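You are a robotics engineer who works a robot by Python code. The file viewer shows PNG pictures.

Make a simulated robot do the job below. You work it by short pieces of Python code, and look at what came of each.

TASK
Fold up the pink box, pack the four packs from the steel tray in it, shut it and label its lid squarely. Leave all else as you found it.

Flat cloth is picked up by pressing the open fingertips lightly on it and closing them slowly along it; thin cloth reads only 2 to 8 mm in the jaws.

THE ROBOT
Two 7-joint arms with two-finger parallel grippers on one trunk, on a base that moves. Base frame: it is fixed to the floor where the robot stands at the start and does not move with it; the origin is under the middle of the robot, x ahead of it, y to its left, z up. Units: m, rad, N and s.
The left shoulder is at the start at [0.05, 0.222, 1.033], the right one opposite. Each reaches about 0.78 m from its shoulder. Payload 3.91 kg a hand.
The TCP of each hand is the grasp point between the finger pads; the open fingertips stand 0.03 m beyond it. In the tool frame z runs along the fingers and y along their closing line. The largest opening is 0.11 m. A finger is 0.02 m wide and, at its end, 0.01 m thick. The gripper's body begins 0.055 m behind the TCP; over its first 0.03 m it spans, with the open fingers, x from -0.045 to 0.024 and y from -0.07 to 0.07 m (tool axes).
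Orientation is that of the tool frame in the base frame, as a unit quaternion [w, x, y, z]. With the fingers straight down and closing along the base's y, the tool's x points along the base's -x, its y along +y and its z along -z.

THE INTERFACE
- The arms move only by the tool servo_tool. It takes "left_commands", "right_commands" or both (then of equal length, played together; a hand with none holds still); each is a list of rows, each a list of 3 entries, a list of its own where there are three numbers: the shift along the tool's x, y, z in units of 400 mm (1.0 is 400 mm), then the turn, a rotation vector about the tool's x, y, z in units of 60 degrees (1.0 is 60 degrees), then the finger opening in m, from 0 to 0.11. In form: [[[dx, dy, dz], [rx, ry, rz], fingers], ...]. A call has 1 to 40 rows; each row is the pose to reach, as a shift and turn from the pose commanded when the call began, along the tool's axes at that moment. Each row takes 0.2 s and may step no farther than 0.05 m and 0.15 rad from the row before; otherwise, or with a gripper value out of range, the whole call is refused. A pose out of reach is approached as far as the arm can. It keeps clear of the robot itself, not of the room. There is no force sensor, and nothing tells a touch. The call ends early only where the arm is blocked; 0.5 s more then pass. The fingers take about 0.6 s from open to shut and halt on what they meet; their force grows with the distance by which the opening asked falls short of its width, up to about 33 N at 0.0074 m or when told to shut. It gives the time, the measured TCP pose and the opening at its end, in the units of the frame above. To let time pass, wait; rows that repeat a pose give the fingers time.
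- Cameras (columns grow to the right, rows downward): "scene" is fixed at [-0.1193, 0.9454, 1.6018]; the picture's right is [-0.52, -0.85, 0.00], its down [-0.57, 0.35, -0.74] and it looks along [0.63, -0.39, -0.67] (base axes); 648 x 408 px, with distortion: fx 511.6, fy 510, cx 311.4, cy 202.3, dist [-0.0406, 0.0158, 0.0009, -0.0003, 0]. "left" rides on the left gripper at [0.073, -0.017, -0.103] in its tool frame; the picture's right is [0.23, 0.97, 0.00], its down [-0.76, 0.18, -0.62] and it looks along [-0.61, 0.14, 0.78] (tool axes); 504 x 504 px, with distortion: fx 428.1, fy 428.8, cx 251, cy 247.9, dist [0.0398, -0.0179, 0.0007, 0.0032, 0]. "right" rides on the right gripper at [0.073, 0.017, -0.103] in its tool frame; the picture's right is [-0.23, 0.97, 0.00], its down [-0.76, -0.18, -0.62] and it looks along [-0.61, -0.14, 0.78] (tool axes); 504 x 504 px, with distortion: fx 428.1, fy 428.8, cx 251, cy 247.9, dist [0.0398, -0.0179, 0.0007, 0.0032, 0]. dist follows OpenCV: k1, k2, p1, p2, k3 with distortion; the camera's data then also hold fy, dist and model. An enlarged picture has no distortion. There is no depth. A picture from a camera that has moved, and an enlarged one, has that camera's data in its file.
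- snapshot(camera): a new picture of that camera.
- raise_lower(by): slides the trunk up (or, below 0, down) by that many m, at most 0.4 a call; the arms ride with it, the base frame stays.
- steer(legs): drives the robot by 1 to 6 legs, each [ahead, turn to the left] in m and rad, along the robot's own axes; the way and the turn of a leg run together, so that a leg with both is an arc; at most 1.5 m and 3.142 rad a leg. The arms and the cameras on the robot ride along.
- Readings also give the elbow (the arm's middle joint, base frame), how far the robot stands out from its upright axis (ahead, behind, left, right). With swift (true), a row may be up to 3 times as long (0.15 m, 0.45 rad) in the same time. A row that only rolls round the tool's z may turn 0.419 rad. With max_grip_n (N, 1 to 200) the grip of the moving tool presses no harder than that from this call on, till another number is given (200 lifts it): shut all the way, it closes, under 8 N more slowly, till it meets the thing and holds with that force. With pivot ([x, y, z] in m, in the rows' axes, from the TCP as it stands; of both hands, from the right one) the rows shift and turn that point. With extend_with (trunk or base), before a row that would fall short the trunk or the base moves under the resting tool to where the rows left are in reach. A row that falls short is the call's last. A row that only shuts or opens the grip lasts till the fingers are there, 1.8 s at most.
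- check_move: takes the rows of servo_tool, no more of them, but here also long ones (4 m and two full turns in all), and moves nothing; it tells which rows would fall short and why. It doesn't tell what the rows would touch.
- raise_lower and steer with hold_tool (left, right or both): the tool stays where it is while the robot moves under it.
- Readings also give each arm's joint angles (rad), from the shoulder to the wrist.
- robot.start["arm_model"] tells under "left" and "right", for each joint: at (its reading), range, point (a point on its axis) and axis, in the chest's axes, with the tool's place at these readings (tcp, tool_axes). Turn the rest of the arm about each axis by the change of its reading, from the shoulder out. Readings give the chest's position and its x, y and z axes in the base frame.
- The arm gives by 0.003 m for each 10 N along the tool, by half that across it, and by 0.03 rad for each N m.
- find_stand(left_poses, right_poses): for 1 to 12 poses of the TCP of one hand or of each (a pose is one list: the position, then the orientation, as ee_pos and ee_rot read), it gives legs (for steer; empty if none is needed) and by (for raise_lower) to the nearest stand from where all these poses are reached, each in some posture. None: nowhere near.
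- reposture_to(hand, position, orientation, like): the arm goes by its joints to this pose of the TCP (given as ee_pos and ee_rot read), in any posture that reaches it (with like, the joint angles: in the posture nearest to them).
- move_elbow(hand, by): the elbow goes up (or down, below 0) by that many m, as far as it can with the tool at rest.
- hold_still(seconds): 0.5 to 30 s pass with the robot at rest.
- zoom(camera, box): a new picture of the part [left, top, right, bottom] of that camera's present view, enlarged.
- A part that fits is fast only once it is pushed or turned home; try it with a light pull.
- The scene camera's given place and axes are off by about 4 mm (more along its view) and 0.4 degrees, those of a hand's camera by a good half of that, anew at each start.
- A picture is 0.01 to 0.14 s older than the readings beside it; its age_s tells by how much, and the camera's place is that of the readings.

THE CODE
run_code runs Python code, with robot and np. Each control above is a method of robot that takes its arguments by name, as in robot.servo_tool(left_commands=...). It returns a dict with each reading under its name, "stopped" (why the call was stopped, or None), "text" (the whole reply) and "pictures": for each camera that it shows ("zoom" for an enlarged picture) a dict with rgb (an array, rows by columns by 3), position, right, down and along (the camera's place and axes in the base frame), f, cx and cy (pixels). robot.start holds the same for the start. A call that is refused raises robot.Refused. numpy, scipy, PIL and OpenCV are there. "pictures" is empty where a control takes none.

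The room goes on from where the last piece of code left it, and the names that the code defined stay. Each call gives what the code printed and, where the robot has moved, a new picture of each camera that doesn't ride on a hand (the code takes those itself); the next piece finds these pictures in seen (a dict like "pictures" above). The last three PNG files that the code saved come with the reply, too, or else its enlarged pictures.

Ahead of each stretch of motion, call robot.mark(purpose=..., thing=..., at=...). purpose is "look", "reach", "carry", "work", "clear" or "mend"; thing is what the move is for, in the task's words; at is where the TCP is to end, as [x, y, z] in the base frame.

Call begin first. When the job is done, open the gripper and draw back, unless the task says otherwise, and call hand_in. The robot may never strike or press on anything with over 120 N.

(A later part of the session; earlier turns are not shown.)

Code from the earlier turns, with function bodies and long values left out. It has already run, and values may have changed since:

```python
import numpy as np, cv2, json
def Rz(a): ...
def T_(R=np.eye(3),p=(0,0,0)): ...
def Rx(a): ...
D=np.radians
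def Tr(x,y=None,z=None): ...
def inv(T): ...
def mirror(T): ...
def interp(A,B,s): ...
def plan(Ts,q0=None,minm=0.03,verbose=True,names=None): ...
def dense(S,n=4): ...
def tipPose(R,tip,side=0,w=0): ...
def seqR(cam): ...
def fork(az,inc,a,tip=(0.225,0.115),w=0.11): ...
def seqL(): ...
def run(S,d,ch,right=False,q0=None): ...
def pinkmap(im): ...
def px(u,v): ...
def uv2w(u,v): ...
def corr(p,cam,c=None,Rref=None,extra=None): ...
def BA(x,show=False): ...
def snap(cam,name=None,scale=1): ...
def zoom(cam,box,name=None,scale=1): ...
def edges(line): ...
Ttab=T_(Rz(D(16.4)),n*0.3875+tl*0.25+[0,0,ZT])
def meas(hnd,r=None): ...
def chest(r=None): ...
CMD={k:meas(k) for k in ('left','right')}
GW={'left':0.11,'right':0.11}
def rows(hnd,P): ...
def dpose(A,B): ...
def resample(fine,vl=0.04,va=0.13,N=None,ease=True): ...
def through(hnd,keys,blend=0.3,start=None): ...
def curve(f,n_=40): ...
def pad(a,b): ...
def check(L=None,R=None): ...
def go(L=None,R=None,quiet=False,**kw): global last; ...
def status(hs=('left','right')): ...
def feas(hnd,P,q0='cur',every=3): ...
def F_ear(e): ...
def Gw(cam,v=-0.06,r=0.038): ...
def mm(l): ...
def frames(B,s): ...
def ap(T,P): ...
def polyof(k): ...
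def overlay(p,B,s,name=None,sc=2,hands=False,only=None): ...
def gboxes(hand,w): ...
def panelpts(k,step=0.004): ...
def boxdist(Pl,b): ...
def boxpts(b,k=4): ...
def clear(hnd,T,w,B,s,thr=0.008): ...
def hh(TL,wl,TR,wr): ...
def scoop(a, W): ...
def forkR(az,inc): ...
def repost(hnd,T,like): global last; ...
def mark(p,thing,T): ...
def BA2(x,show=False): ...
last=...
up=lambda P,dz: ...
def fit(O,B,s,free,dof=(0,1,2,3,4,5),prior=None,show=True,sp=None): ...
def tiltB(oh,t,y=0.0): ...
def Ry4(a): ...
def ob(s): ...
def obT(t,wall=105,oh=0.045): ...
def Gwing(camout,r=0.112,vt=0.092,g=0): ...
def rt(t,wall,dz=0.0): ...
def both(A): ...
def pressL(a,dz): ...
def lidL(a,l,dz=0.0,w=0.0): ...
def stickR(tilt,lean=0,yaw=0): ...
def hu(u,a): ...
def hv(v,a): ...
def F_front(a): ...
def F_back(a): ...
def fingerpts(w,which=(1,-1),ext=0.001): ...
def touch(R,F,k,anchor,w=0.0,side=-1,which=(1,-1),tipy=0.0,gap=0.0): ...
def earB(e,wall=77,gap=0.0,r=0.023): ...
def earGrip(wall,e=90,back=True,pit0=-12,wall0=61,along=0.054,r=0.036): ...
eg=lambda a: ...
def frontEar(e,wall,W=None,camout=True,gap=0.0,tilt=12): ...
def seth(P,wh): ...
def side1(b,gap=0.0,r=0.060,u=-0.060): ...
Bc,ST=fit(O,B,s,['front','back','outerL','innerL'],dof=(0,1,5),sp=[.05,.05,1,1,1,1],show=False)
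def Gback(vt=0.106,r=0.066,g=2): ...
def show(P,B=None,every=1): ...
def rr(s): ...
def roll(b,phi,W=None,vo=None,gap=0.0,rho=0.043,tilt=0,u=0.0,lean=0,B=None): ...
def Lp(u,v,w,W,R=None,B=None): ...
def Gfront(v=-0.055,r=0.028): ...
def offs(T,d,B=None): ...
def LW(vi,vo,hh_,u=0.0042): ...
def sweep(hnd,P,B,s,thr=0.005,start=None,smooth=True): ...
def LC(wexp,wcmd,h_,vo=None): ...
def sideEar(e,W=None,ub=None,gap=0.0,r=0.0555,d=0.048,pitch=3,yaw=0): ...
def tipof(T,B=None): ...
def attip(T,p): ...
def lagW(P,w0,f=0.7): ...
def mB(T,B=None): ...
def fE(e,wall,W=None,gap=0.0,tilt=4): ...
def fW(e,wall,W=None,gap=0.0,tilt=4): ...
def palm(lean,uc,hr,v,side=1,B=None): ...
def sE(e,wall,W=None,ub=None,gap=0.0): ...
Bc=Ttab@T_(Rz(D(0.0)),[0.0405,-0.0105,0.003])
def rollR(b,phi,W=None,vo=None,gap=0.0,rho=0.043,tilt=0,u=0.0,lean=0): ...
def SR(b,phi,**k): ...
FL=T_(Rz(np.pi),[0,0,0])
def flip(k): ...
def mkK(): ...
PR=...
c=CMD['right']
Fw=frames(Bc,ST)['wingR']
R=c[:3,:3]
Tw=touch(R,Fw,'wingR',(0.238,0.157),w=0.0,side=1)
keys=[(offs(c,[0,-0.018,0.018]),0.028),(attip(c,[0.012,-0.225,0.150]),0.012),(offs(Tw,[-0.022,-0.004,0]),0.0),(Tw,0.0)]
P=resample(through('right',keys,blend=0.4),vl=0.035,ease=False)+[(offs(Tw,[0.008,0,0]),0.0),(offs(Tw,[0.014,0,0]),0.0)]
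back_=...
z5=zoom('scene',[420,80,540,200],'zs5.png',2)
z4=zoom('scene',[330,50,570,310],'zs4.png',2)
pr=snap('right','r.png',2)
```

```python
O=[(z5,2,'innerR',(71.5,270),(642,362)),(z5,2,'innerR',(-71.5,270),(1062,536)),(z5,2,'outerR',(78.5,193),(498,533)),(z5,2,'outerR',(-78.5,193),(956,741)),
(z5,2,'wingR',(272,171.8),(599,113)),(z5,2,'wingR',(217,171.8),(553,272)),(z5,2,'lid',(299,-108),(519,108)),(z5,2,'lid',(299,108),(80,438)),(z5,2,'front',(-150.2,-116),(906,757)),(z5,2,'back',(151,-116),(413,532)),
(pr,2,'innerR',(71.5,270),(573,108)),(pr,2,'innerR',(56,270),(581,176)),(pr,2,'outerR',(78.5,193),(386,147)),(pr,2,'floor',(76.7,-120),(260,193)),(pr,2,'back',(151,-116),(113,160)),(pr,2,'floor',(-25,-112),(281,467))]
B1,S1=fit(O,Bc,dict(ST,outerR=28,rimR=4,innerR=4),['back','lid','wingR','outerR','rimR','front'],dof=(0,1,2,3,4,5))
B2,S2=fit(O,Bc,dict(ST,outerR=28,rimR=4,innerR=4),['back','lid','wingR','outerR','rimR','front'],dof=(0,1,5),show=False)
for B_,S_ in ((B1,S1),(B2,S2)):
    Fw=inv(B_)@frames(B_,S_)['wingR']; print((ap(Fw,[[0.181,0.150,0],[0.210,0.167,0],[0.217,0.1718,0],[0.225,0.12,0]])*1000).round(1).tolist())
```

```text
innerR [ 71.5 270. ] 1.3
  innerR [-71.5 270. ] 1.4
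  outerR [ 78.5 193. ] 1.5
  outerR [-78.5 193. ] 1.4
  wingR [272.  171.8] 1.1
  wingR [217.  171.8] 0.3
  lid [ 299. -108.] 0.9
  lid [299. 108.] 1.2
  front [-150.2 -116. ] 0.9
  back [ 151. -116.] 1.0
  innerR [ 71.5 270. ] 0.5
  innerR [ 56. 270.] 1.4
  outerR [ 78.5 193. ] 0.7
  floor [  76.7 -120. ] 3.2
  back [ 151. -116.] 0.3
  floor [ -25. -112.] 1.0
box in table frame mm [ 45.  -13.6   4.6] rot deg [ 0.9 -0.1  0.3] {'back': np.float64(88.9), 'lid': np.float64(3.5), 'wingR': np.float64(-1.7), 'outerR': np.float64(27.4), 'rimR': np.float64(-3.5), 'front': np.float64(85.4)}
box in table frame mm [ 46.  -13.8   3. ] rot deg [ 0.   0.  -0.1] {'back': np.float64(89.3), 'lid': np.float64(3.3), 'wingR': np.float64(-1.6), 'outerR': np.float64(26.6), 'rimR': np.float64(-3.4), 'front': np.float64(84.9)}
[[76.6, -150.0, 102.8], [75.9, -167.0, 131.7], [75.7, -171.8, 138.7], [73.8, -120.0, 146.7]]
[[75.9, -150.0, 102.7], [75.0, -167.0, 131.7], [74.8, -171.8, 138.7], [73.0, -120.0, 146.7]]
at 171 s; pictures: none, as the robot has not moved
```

```python
Bc=Ttab@T_(Rz(D(0.1)),[0.0455,-0.0137,0.003]); ST.update(back=89.0,lid=3.4,wingR=-1.7,outerR=27.0,rimR=0.0,innerR=0.0,front=85.0,ebR=94.0,efR=100.0)
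UR=0.028
sch=[(27,0,28,UR,31,0.03,0.058),(38,4,26,UR,31,0.034,0.053),(48,13,22,UR,31,0.04,0.049),(58,22,17,UR,31,0.046,0.046),(69,31,11,UR,31,0.052,0.044),(80,39,4,UR,31,0.058,0.043),(88,50,0,UR,31,0.064,0.043),(90,70,0,UR,31,0.068,0.043),(90,92,0,UR,31,0.068,0.043)]
K=mkK()
for s_,(T,w) in list(zip(sch,K)): print(s_[:2],(ap(inv(Bc)@T,[0,-w/2-0.005,0.03])[0]*1000).round(0),clear('right',T,w,Bc,dict(SR(*s_[:2]),back=89),0.012))
E0=offs(K[0][0],[0,-0.010,0.0]); E1=offs(E0@Tr(0,0,-0.04),[0,-0.002,0.004])
P1=resample(through('right',[(E1,0.028),(E0,0.03)],blend=0.4),vl=0.035,ease=False)
sw=sweep('right',P1,Bc,ST,0.008); print(sw)
Kmid=(interp(K[3][0],K[4][0],0.45),0.049)
P2=resample(through('right',K[:4]+[Kmid],start=P1[-1],blend=0.4),vl=0.02,va=0.09,ease=False)
PL=[(offs(CMD['left'],[0,0,-0.002]),0.0),(offs(CMD['left'],[0,0,-0.004]),0.0)]
r=check(PL,P1+P2)
if all(v[0]>=3 for v in sw.values()) and 'every row' in r['text']:
    mark('work','pink box',P2[-1][0]); go(PL,P1+P2)
    ST.update(outerR=63.0,rimR=13.0,innerR=13.0)
    z5=zoom('scene',[420,80,540,200],'zs5.png',2); overlay(z5,Bc,ST,'zs4.png',2,only=['wingR','outerR','innerR','ebR','efR','front'])
    pr=snap('right','r.png',2); overlay(pr,Bc,ST,'r.png',2)
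```

```text
(27, 0) [  28. -251.   45.] ['tip-1/innerR -0', 'fing-1/innerR -2']
(38, 4) [  28. -234.   70.] ['tip-1/innerR 2', 'fing-1/innerR -1']
(48, 13) [  28. -207.   95.] ['tip-1/innerR 3', 'fing-1/innerR -1']
(58, 22) [  28. -176.  110.] ['tip-1/innerR 1', 'fing-1/innerR -1']
(69, 31) [  28. -145.  118.] ['tip-1/innerR -0', 'fing-1/innerR 3']
(80, 39) [  28. -117.  118.] ['tip-1/innerR 0', 'fing-1/innerR 6']
(88, 50) [ 28. -93. 112.] ['tip-1/innerR 0', 'fing-1/innerR 12']
(90, 70) [ 28. -79.  99.] ['tip-1/innerR 1']
(90, 92) [ 28. -72.  82.] ['tip-1/innerR 1']
{}
every row is in reach
left t=173.7 err mm (table axes) [ 0.6 -0.2  4. ] rot deg [-0.   0.2  0.1] w 0.0089 q [ 1.51  0.62 -1.65  2.12  0.84 -1.46  1.54] chest z 1.142
right t=173.7 err mm (table axes) [0.4 1.6 2.6] rot deg [ 0.1 -0.5 -0. ] w 0.0489 q [ 1.47  1.17 -1.27  2.16 -1.81  1.25  0.96] chest z 1.142
at 174 s; pictures: scene, zs5.png, zs4.png, r.png
```

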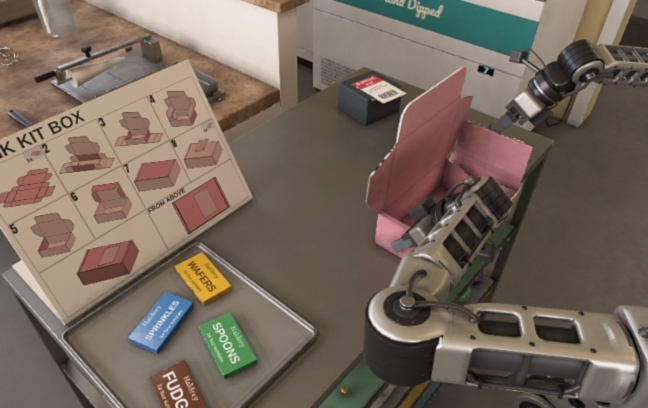

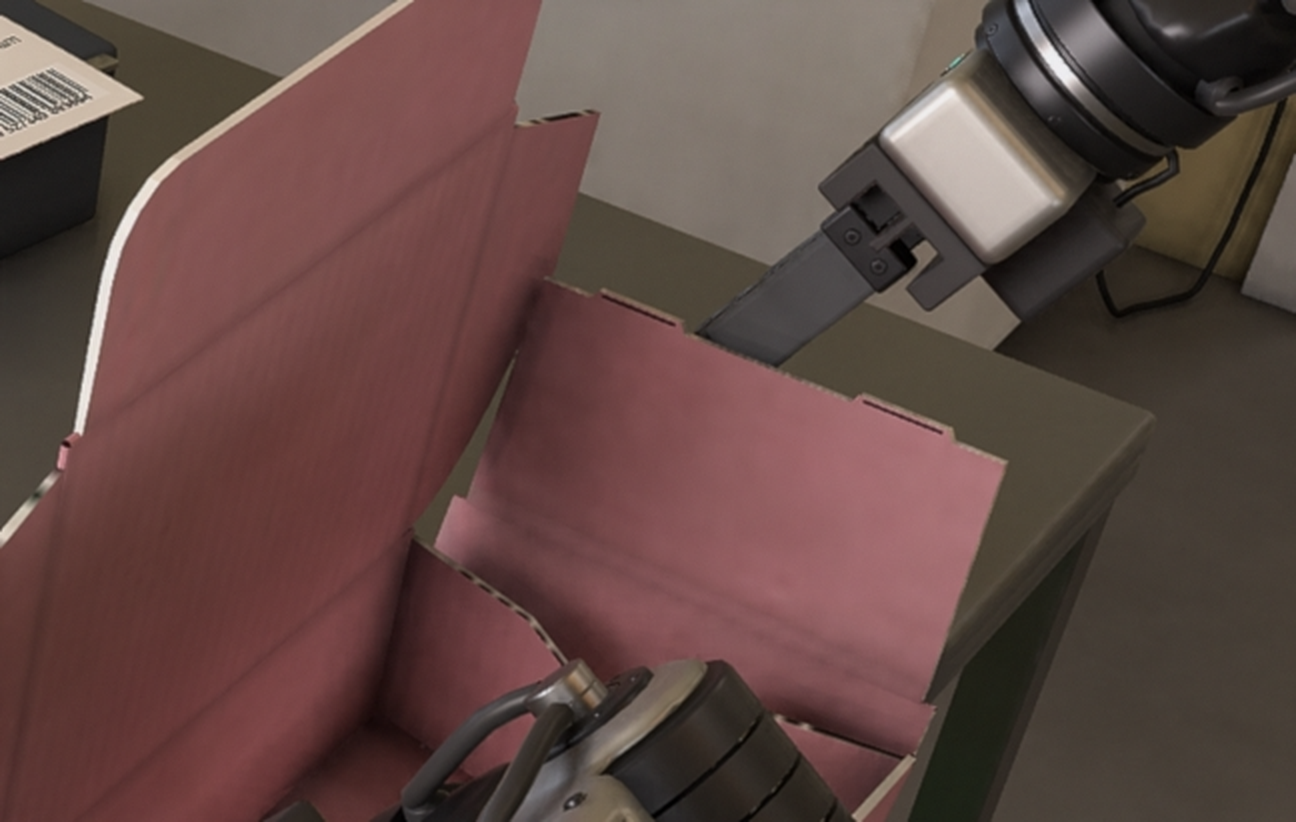

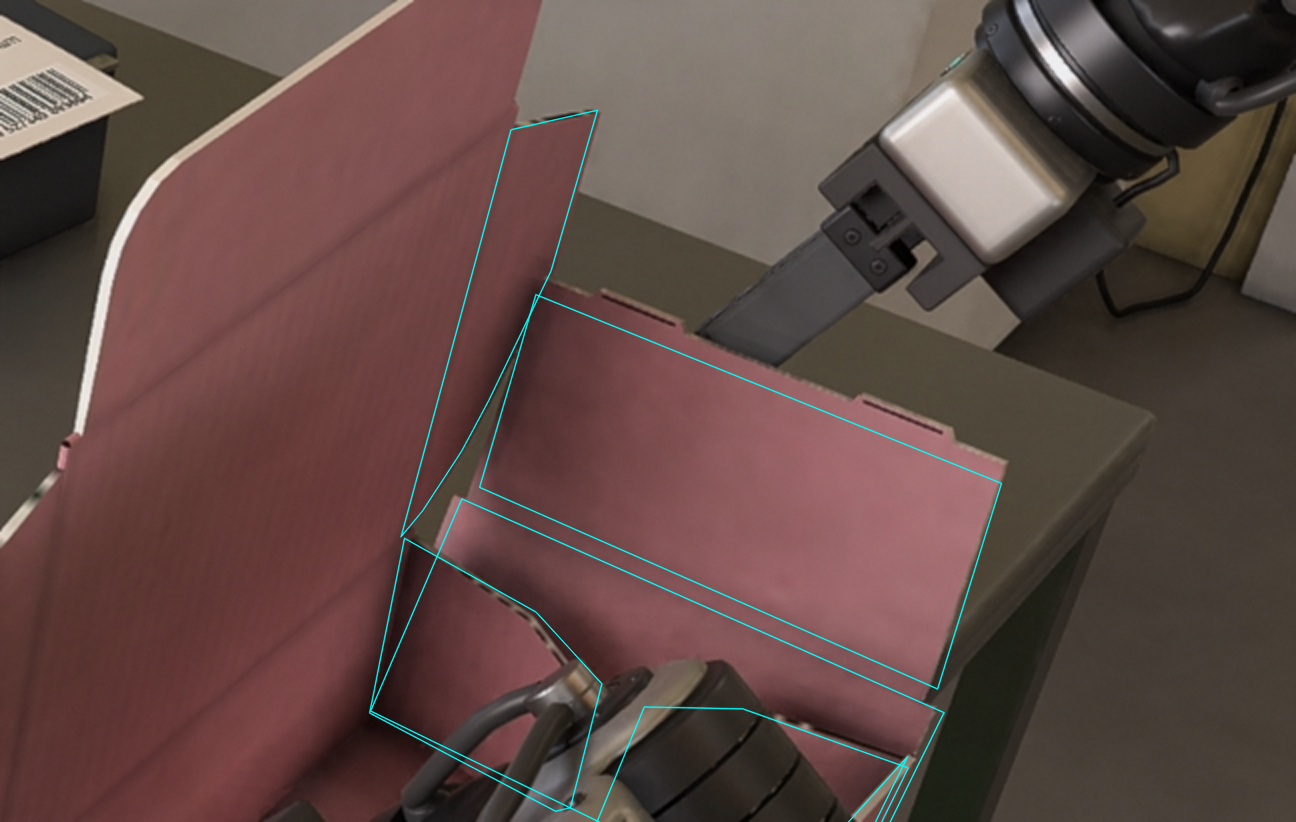

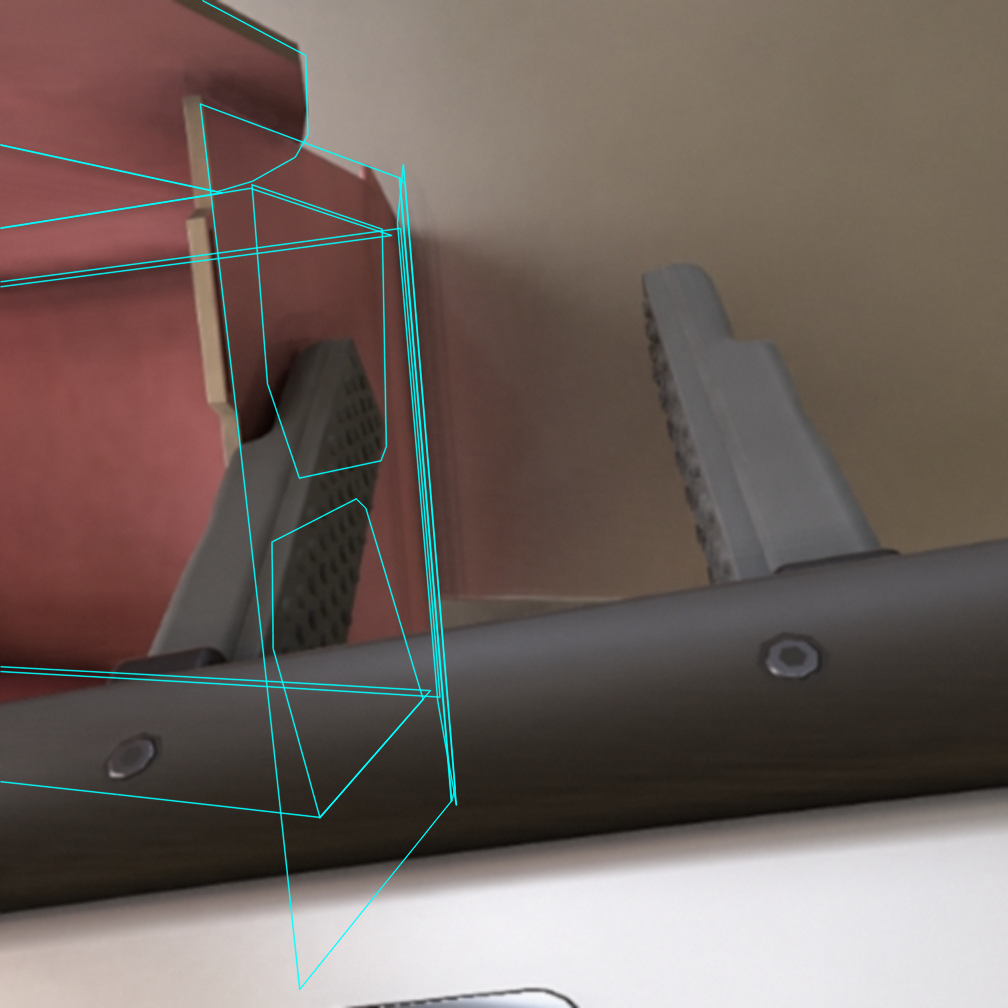

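```python
P2=resample(through('right',K[4:],blend=0.4),vl=0.018,va=0.09)
print([c for c in clear('right',K[-1][0],K[-1][1],Bc,dict(SR(90,92),back=89),0.03) if 'lid' in c or 'tuck' in c or 'wing' in c],[c for c in clear('right',K[6][0],K[6][1],Bc,dict(SR(88,50),back=89),0.03) if 'lid' in c or 'tuck' in c or 'wing' in c], hh(meas('left'),0.01,*K[-1]))
r=check(R=P2)
if 'every row' in r['text']:
    mark('work','pink box',P2[-1][0]); go(R=P2); status(['left'])
    ST.update(outerR=90.0,rimR=46.0,innerR=46.0,ebR=91.0,efR=98.0)
    z5=zoom('scene',[420,100,540,220],'zs5.png',2); overlay(z5,Bc,ST,'zs4.png',2,only=['wingR','outerR','innerR','rimR','front'])
    pr=snap('right','r.png',2); overlay(pr,Bc,ST,'r.png',2,only=['floor','outerR','innerR','rimR','front','back'])
```

```text
['cam/tuck 23'] [] 0.10323797544281438
every row is in reach
right t=175.7 err mm (table axes) [-1.3  1.6  2.6] rot deg [ 0.2 -0.4 -0.3] w 0.0681 q [ 1.55  0.74 -1.43  2.15 -2.05  1.59  1.4 ] chest z 1.1426
left t=175.7 err mm (table axes) [ 0.6 -0.1  4. ] rot deg [ 0.   0.2 -0.1] w 0.0089 q [ 1.51  0.62 -1.65  2.12  0.85 -1.46  1.54] chest z 1.1426
at 176 s; pictures: scene, zs5.png, zs4.png, r.png
```

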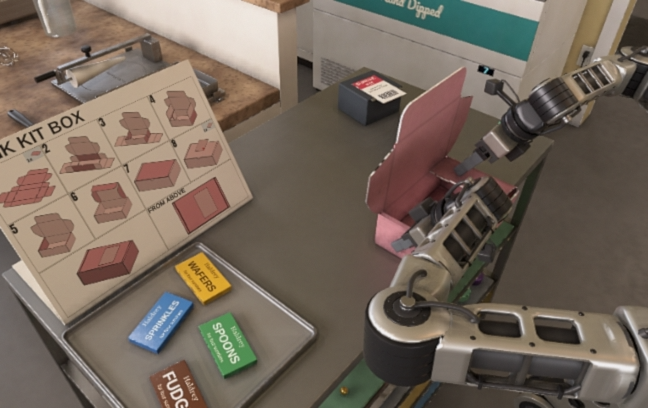

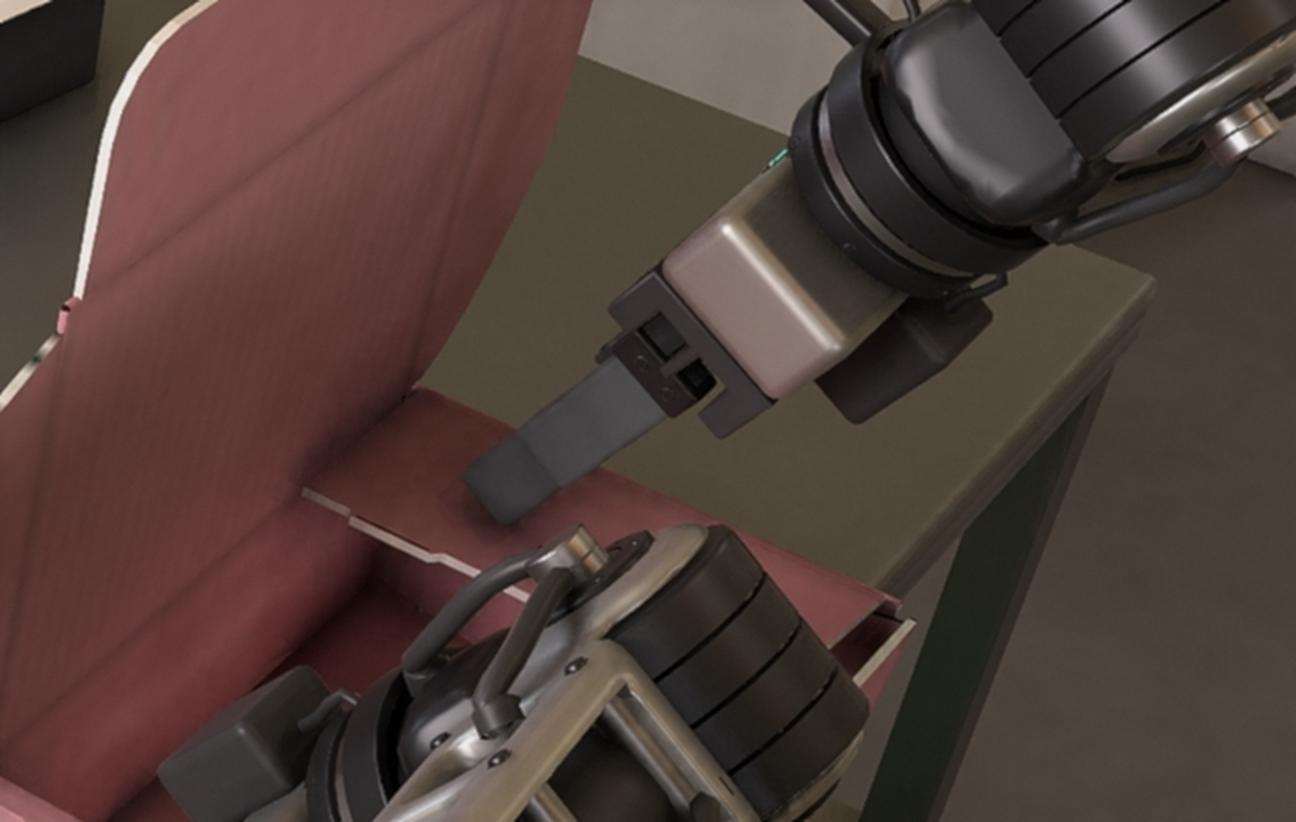

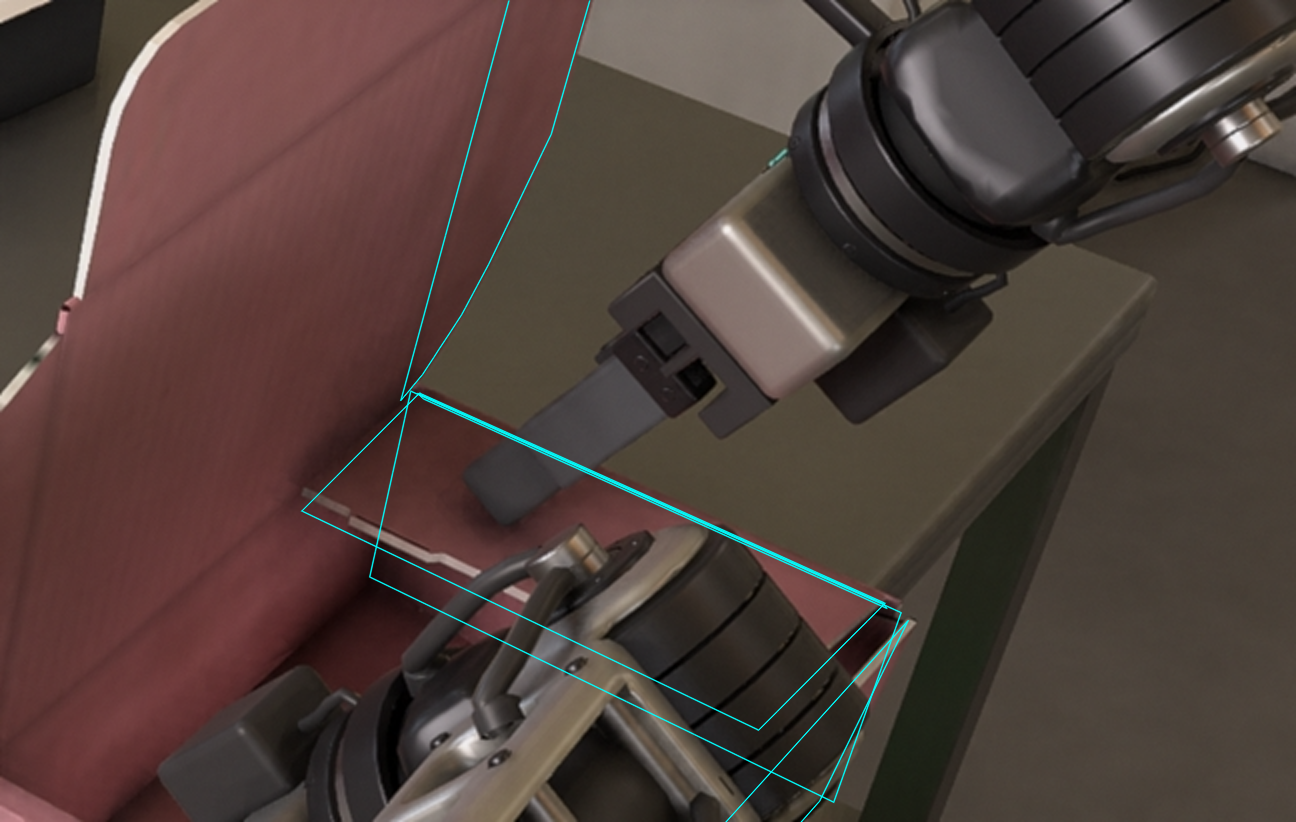

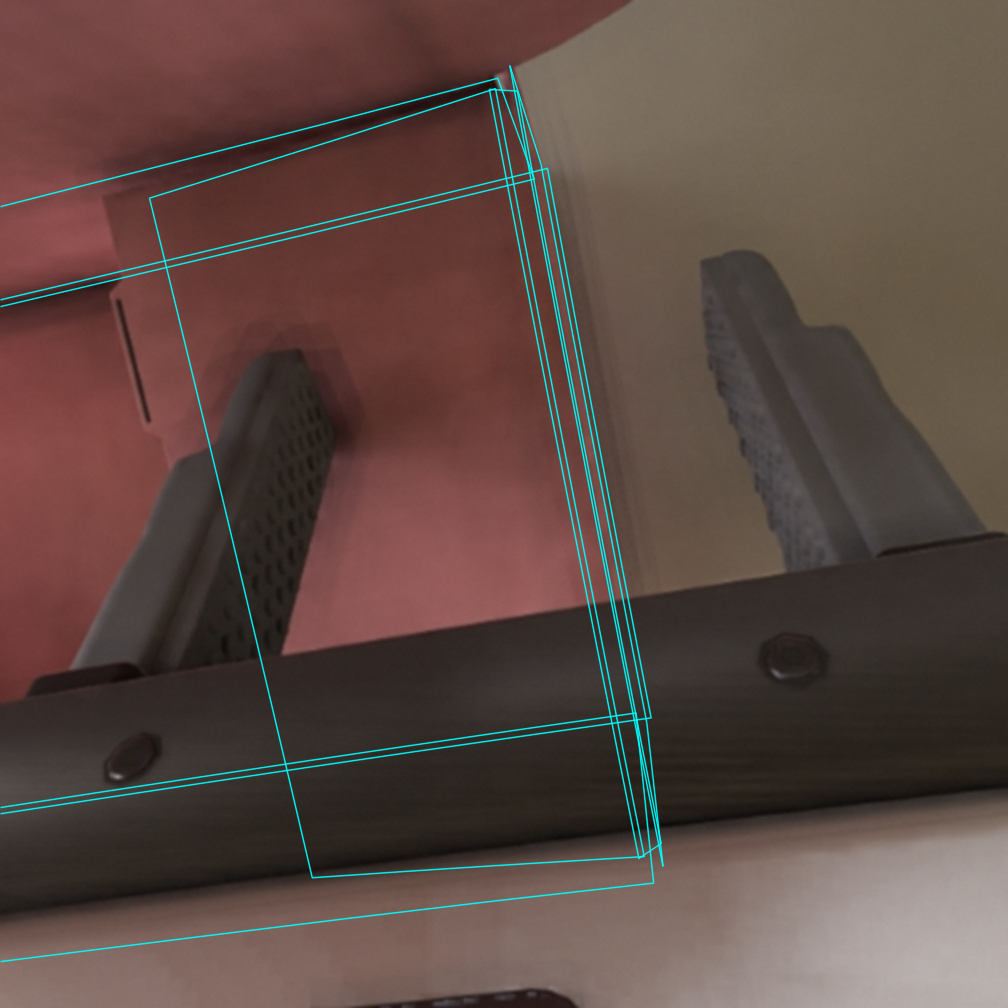

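```python
sch2=[(104,0.137),(118,0.128),(131,0.1235),(143,0.122),(154,0.1215),(164,0.1212)]
K2=[flip(rollR(90.5,ph,vo=vo,u=UR,lean=31,rho=0.043)) for ph,vo in sch2]
for (ph,vo),(T,w) in zip(sch2,K2): print(ph,(tipof(T)*1000).round(1),'W %.4f'%w,clear('right',T,w,Bc,dict(SR(90.5,ph),back=89,front=85),0.006))
def palmR(hr,uc=-0.036,v=0.1165): return mB(palm(31,uc,hr,v))@FL
T9=K2[-1][0]; lip=ap(inv(Bc)@T9,[-0.024,0,-0.055])[0]; print(lip)
Tc=palmR(lip[2]-0.002,lip[0])
P=lagW(K2,GW['right'],0.5)+[(Tc,0.012),(Tc,0.0072)]
r=check(R=P)
if 'every row' in r['text']:
    mark('work','pink box',P[-1][0]); go(R=P); status(['left'])
    ST.update(outerR=90.5,rimR=75.0,innerR=104.0,ebR=90.0,efR=90.0)
    z5=zoom('scene',[420,120,540,240],'zs5.png',2)
    pr=snap('right','r.png',2); pl=snap('left','l.png',2)
```

```text
104 [  28.  -106.2   73. ] W 0.0616 ['tip-1/innerR 1']
118 [  28.  -102.3   62.3] W 0.0514 ['tip-1/innerR 2']
131 [  28.  -101.8   52.6] W 0.0435 ['tip+1/outerR 2', 'fing+1/outerR 3', 'tip+1/rimR 3', 'fing+1/rimR 3', 'tip-1/innerR 2']
143 [  28.  -103.6   44.3] W 0.0367 ['tip+1/ebR 4', 'fing+1/ebR 6', 'tip+1/outerR 1', 'fing+1/outerR 1', 'tip+1/rimR 1', 'fing+1/rimR 1', 'tip-1/innerR 1']
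154 [  28.  -106.6   37.8] W 0.0298 ['tip+1/ebR 4', 'fing+1/ebR 4', 'tip+1/outerR 0', 'fing+1/outerR 0', 'tip+1/rimR 6', 'fing+1/rimR 1', 'tip-1/innerR 1']
164 [  28. -110.   33.] W 0.0224 ['tip+1/ebR 4', 'fing+1/ebR 4', 'tip+1/outerR -0', 'fing+1/outerR 0', 'fing+1/rimR 0', 'tip-1/innerR 1', 'fing-1/innerR 6']
[-0.0364 -0.11    0.0935]
every row is in reach
right t=177.8 err mm (table axes) [0.2 3.1 5.5] rot deg [ 1.6 -0.7  0.2] w 0.0187 q [ 1.44  0.77 -1.49  2.16 -2.19  1.49  1.42] chest z 1.1427
left t=177.8 err mm (table axes) [-0.3  0.   2.5] rot deg [-0.1  0.2  0.2] w 0.0089 q [ 1.51  0.62 -1.65  2.12  0.85 -1.46  1.54] chest z 1.1427
at 178 s; pictures: scene, zs5.png, r.png, l.png
```

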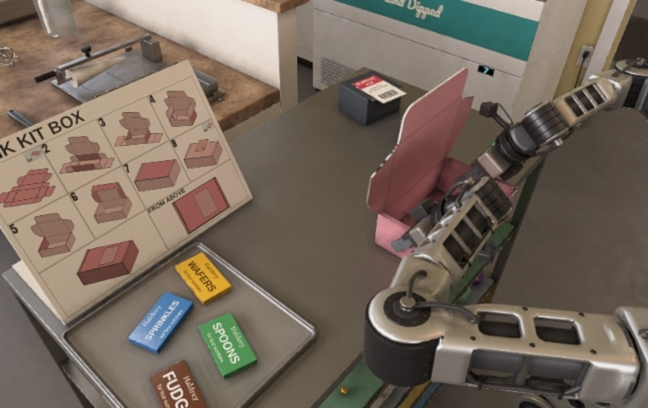

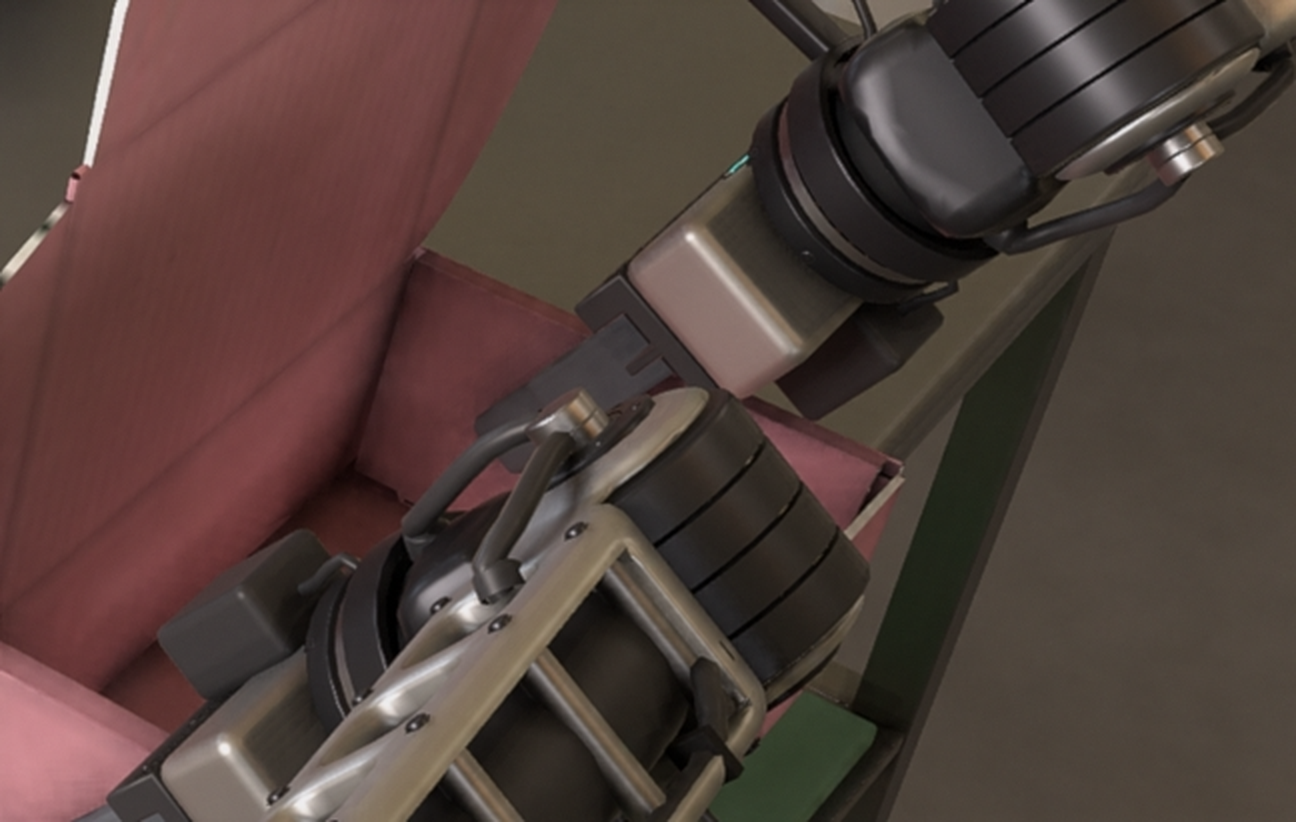

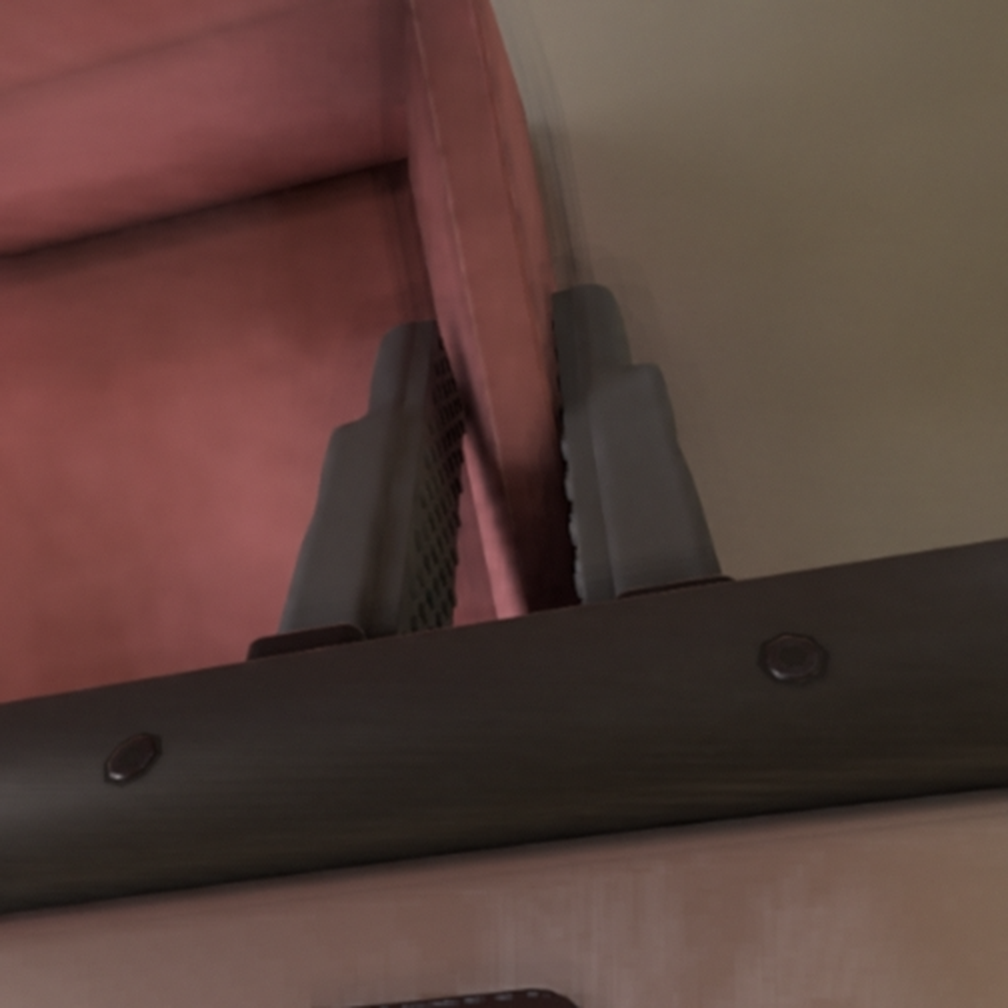

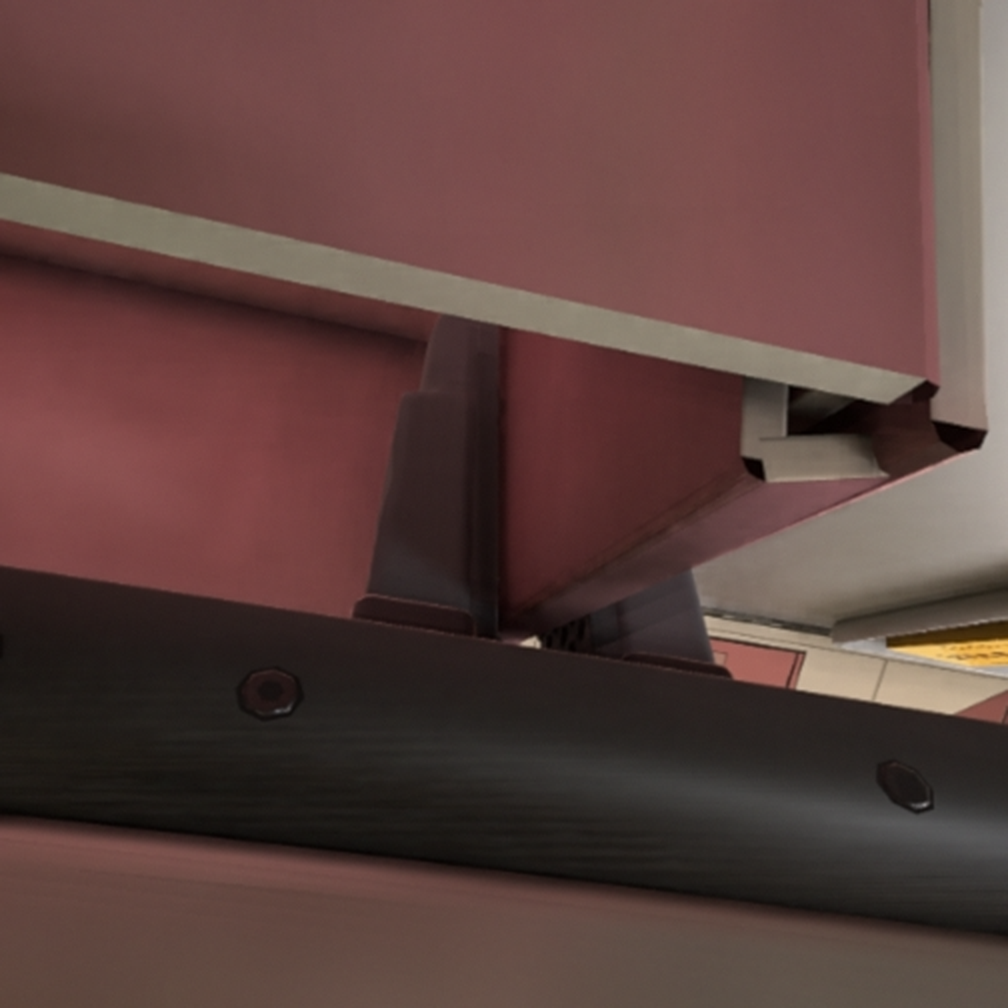

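```python
h0=lip[2]-0.002; u0=lip[0]
P=[(palmR(h0+0.004,u0,0.1175),0.017),(palmR(h0+0.007,u0,0.1195),0.016),(palmR(h0+0.008,u0,0.121),0.0145)]
mark('work','pink box',P[-1][0]); go(R=P); status(['left'])
print((ap(inv(Bc)@meas('right'),[[0,-last['right_grip_width']/2,0.03],[0,last['right_grip_width']/2,0.03]])*1000).round(1))
z5=zoom('scene',[440,140,520,200],'zs5.png',2)
pr=snap('right','r.png',2)
```

```text
right t=178.8 err mm (table axes) [ 0.8  4.7 -1.1] rot deg [ 1.1 -0.1  0.4] w 0.0166 q [ 1.48  0.78 -1.51  2.16 -2.16  1.49  1.41] chest z 1.1399
left t=178.8 err mm (table axes) [-0.3 -3.9  3.9] rot deg [-0.5  0.2 -0. ] w 0.0089 q [ 1.52  0.62 -1.64  2.12  0.85 -1.46  1.54] chest z 1.1399
[[  28.8 -107.4   38.1]
 [  28.9 -124.    37.8]]
at 179 s; pictures: scene, zs5.png, r.png
```

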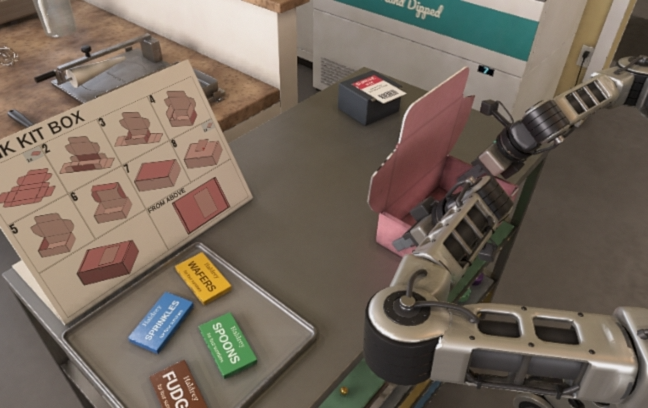

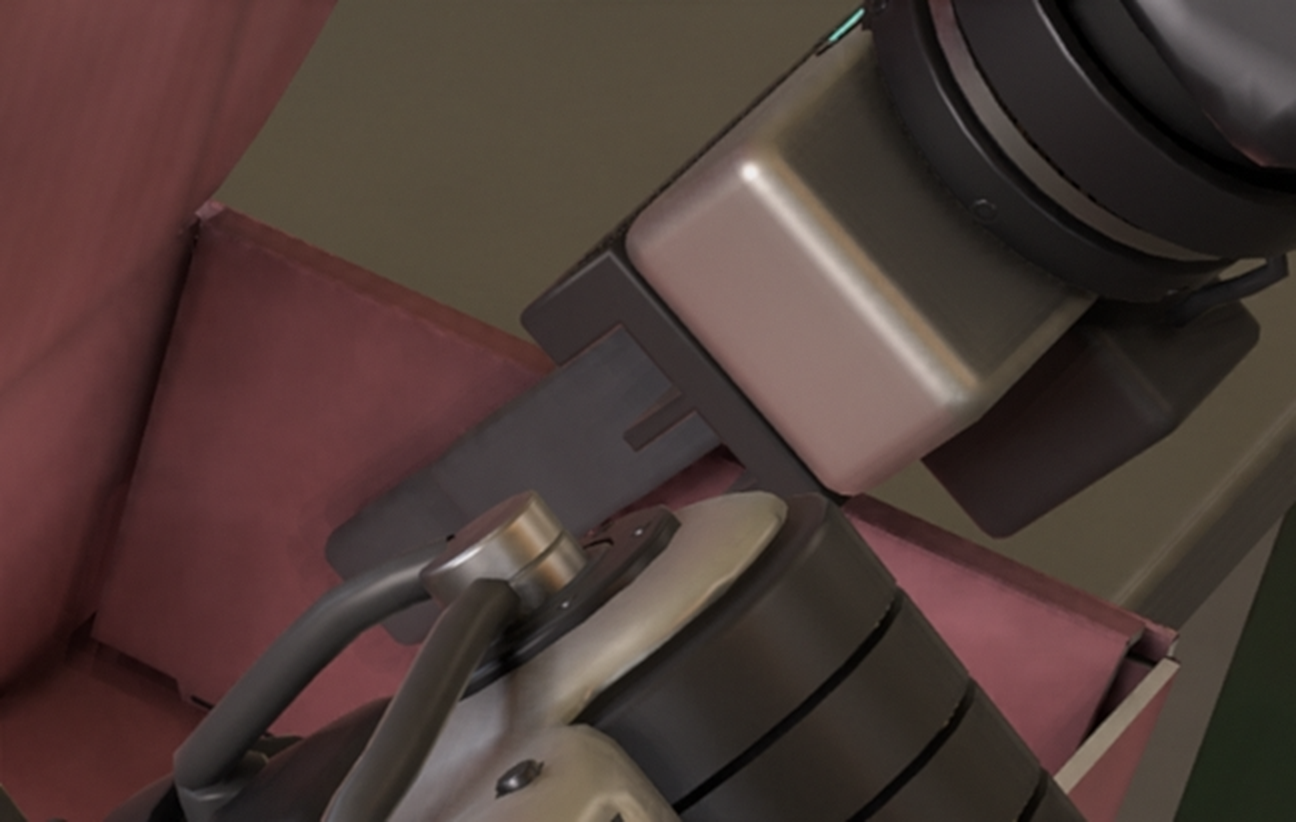

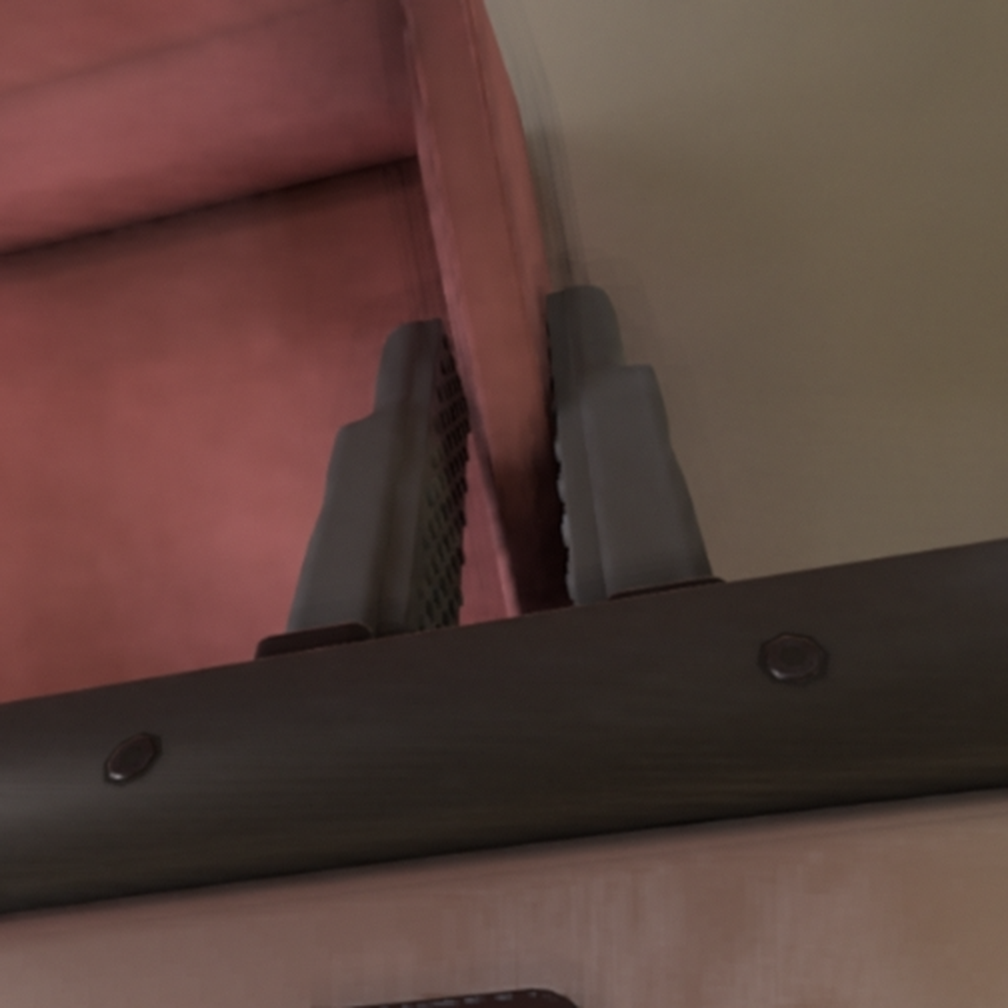

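```python
def tiltPinch(tau,W,ht,lean=31,ut=0.028,vo=0.122):
    """right hand; outer pad through the outer wall's top edge, lowest tip corner at ht"""
    R=Rx(D(tau))@stickR(0,lean); T=T_(R,[0,0,0])
    c=ap(T,[0.01,-W/2,0.03])[0]; T=Tr(ut-ap(T,[0,0,0.03])[0][0],0,ht-c[2])@T
    o=ap(T,[0,W/2,0])[0]; n=R[:,1]
    dv=((np.array([0,vo,0.072])-o)@n)/n[1]
    return Bc@mirror(Tr(0,dv,0)@T)@FL
Bc=Ttab@T_(Rz(D(0.1)),[0.0455,-0.0142,0.003])
print((ap(inv(Bc)@CMD['right'],[-0.01,-0.007,0.03])*1000).round(1))
A=[(2,0.022,0.031,0.022),(6,0.030,0.024,0.029),(11,0.037,0.017,0.037)]
Bq=[(11,0.033,0.0165,0.031),(11,0.029,0.017,0.023),(10.5,0.025,0.018,0.017),(9.5,0.021,0.0185,0.012),(8.5,0.0182,0.019,0.009),(8,0.0177,0.019,0.008)]
P=[(tiltPinch(t,W,ht),wc) for t,W,ht,wc in A+Bq]
for (T,w),(t,W,ht,wc) in zip(P,A+Bq): print((ap(inv(Bc)@T,[[-0.01,-W/2,0.03],[-0.024,0,-0.055]])*1000).round(1).tolist(),[c for c in clear('right',T,W,Bc,dict(SR(90,175),back=89,front=85),0.006) if not c.startswith(('tip','fing')) or 'floor' in c],'%.0f'%(hh(meas('left'),0.01,T,W)*1000))
r=check(R=P)
```

```text
[[  19.4 -113.5   33.9]]
[[19.4, -101.4, 31.0], [-36.4, -110.1, 97.0]] [] 97
[[19.4, -96.9, 24.0], [-36.4, -104.9, 90.9]] [] 88
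[[19.4, -95.0, 17.0], [-36.4, -100.6, 85.0]] [] 80
[[19.4, -99.2, 16.5], [-36.4, -102.8, 84.1]] [] 82
[[19.4, -103.1, 17.0], [-36.4, -104.9, 84.2]] ['motor/rimR 6', 'motor/innerR 6'] 84
[[19.4, -106.6, 18.0], [-36.4, -106.9, 84.8]] [] 87
[[19.4, -109.7, 18.5], [-36.4, -109.2, 85.0]] ['motor/rimR 6', 'motor/innerR 6'] 90
[[19.4, -111.5, 19.0], [-36.4, -110.8, 85.3]] ['motor/rimR 6', 'motor/innerR 6'] 92
[[19.4, -111.6, 19.0], [-36.4, -111.2, 85.2]] ['motor/rimR 6', 'motor/innerR 6'] 93
every row is in reach
at 179 s; pictures: scene
```

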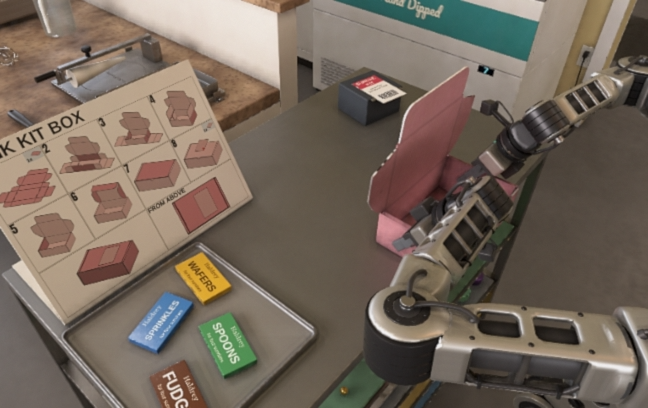

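```python
mark('work','pink box',P[-1][0]); go(R=P,max_grip_n=33); status(['left'])
print((ap(inv(Bc)@meas('right'),[[-0.01,-last['right_grip_width']/2,0.03]])*1000).round(1))
z5=zoom('scene',[440,140,520,200],'zs5.png',2)
pr=snap('right','r.png',2)
```

```text
right t=181.2 err mm (table axes) [-0.2  1.5  3.4] rot deg [ 1.8 -0.4  0.2] w 0.013 q [ 1.48  0.7  -1.56  2.13 -2.21  1.59  1.41] chest z 1.14
left t=181.2 err mm (table axes) [-1.1 -0.1  4.7] rot deg [ 0.   0.1 -0.1] w 0.0089 q [ 1.52  0.63 -1.65  2.12  0.85 -1.46  1.53] chest z 1.14
[[  19.4 -111.4   22.9]]
at 181 s; pictures: scene, zs5.png, r.png
```

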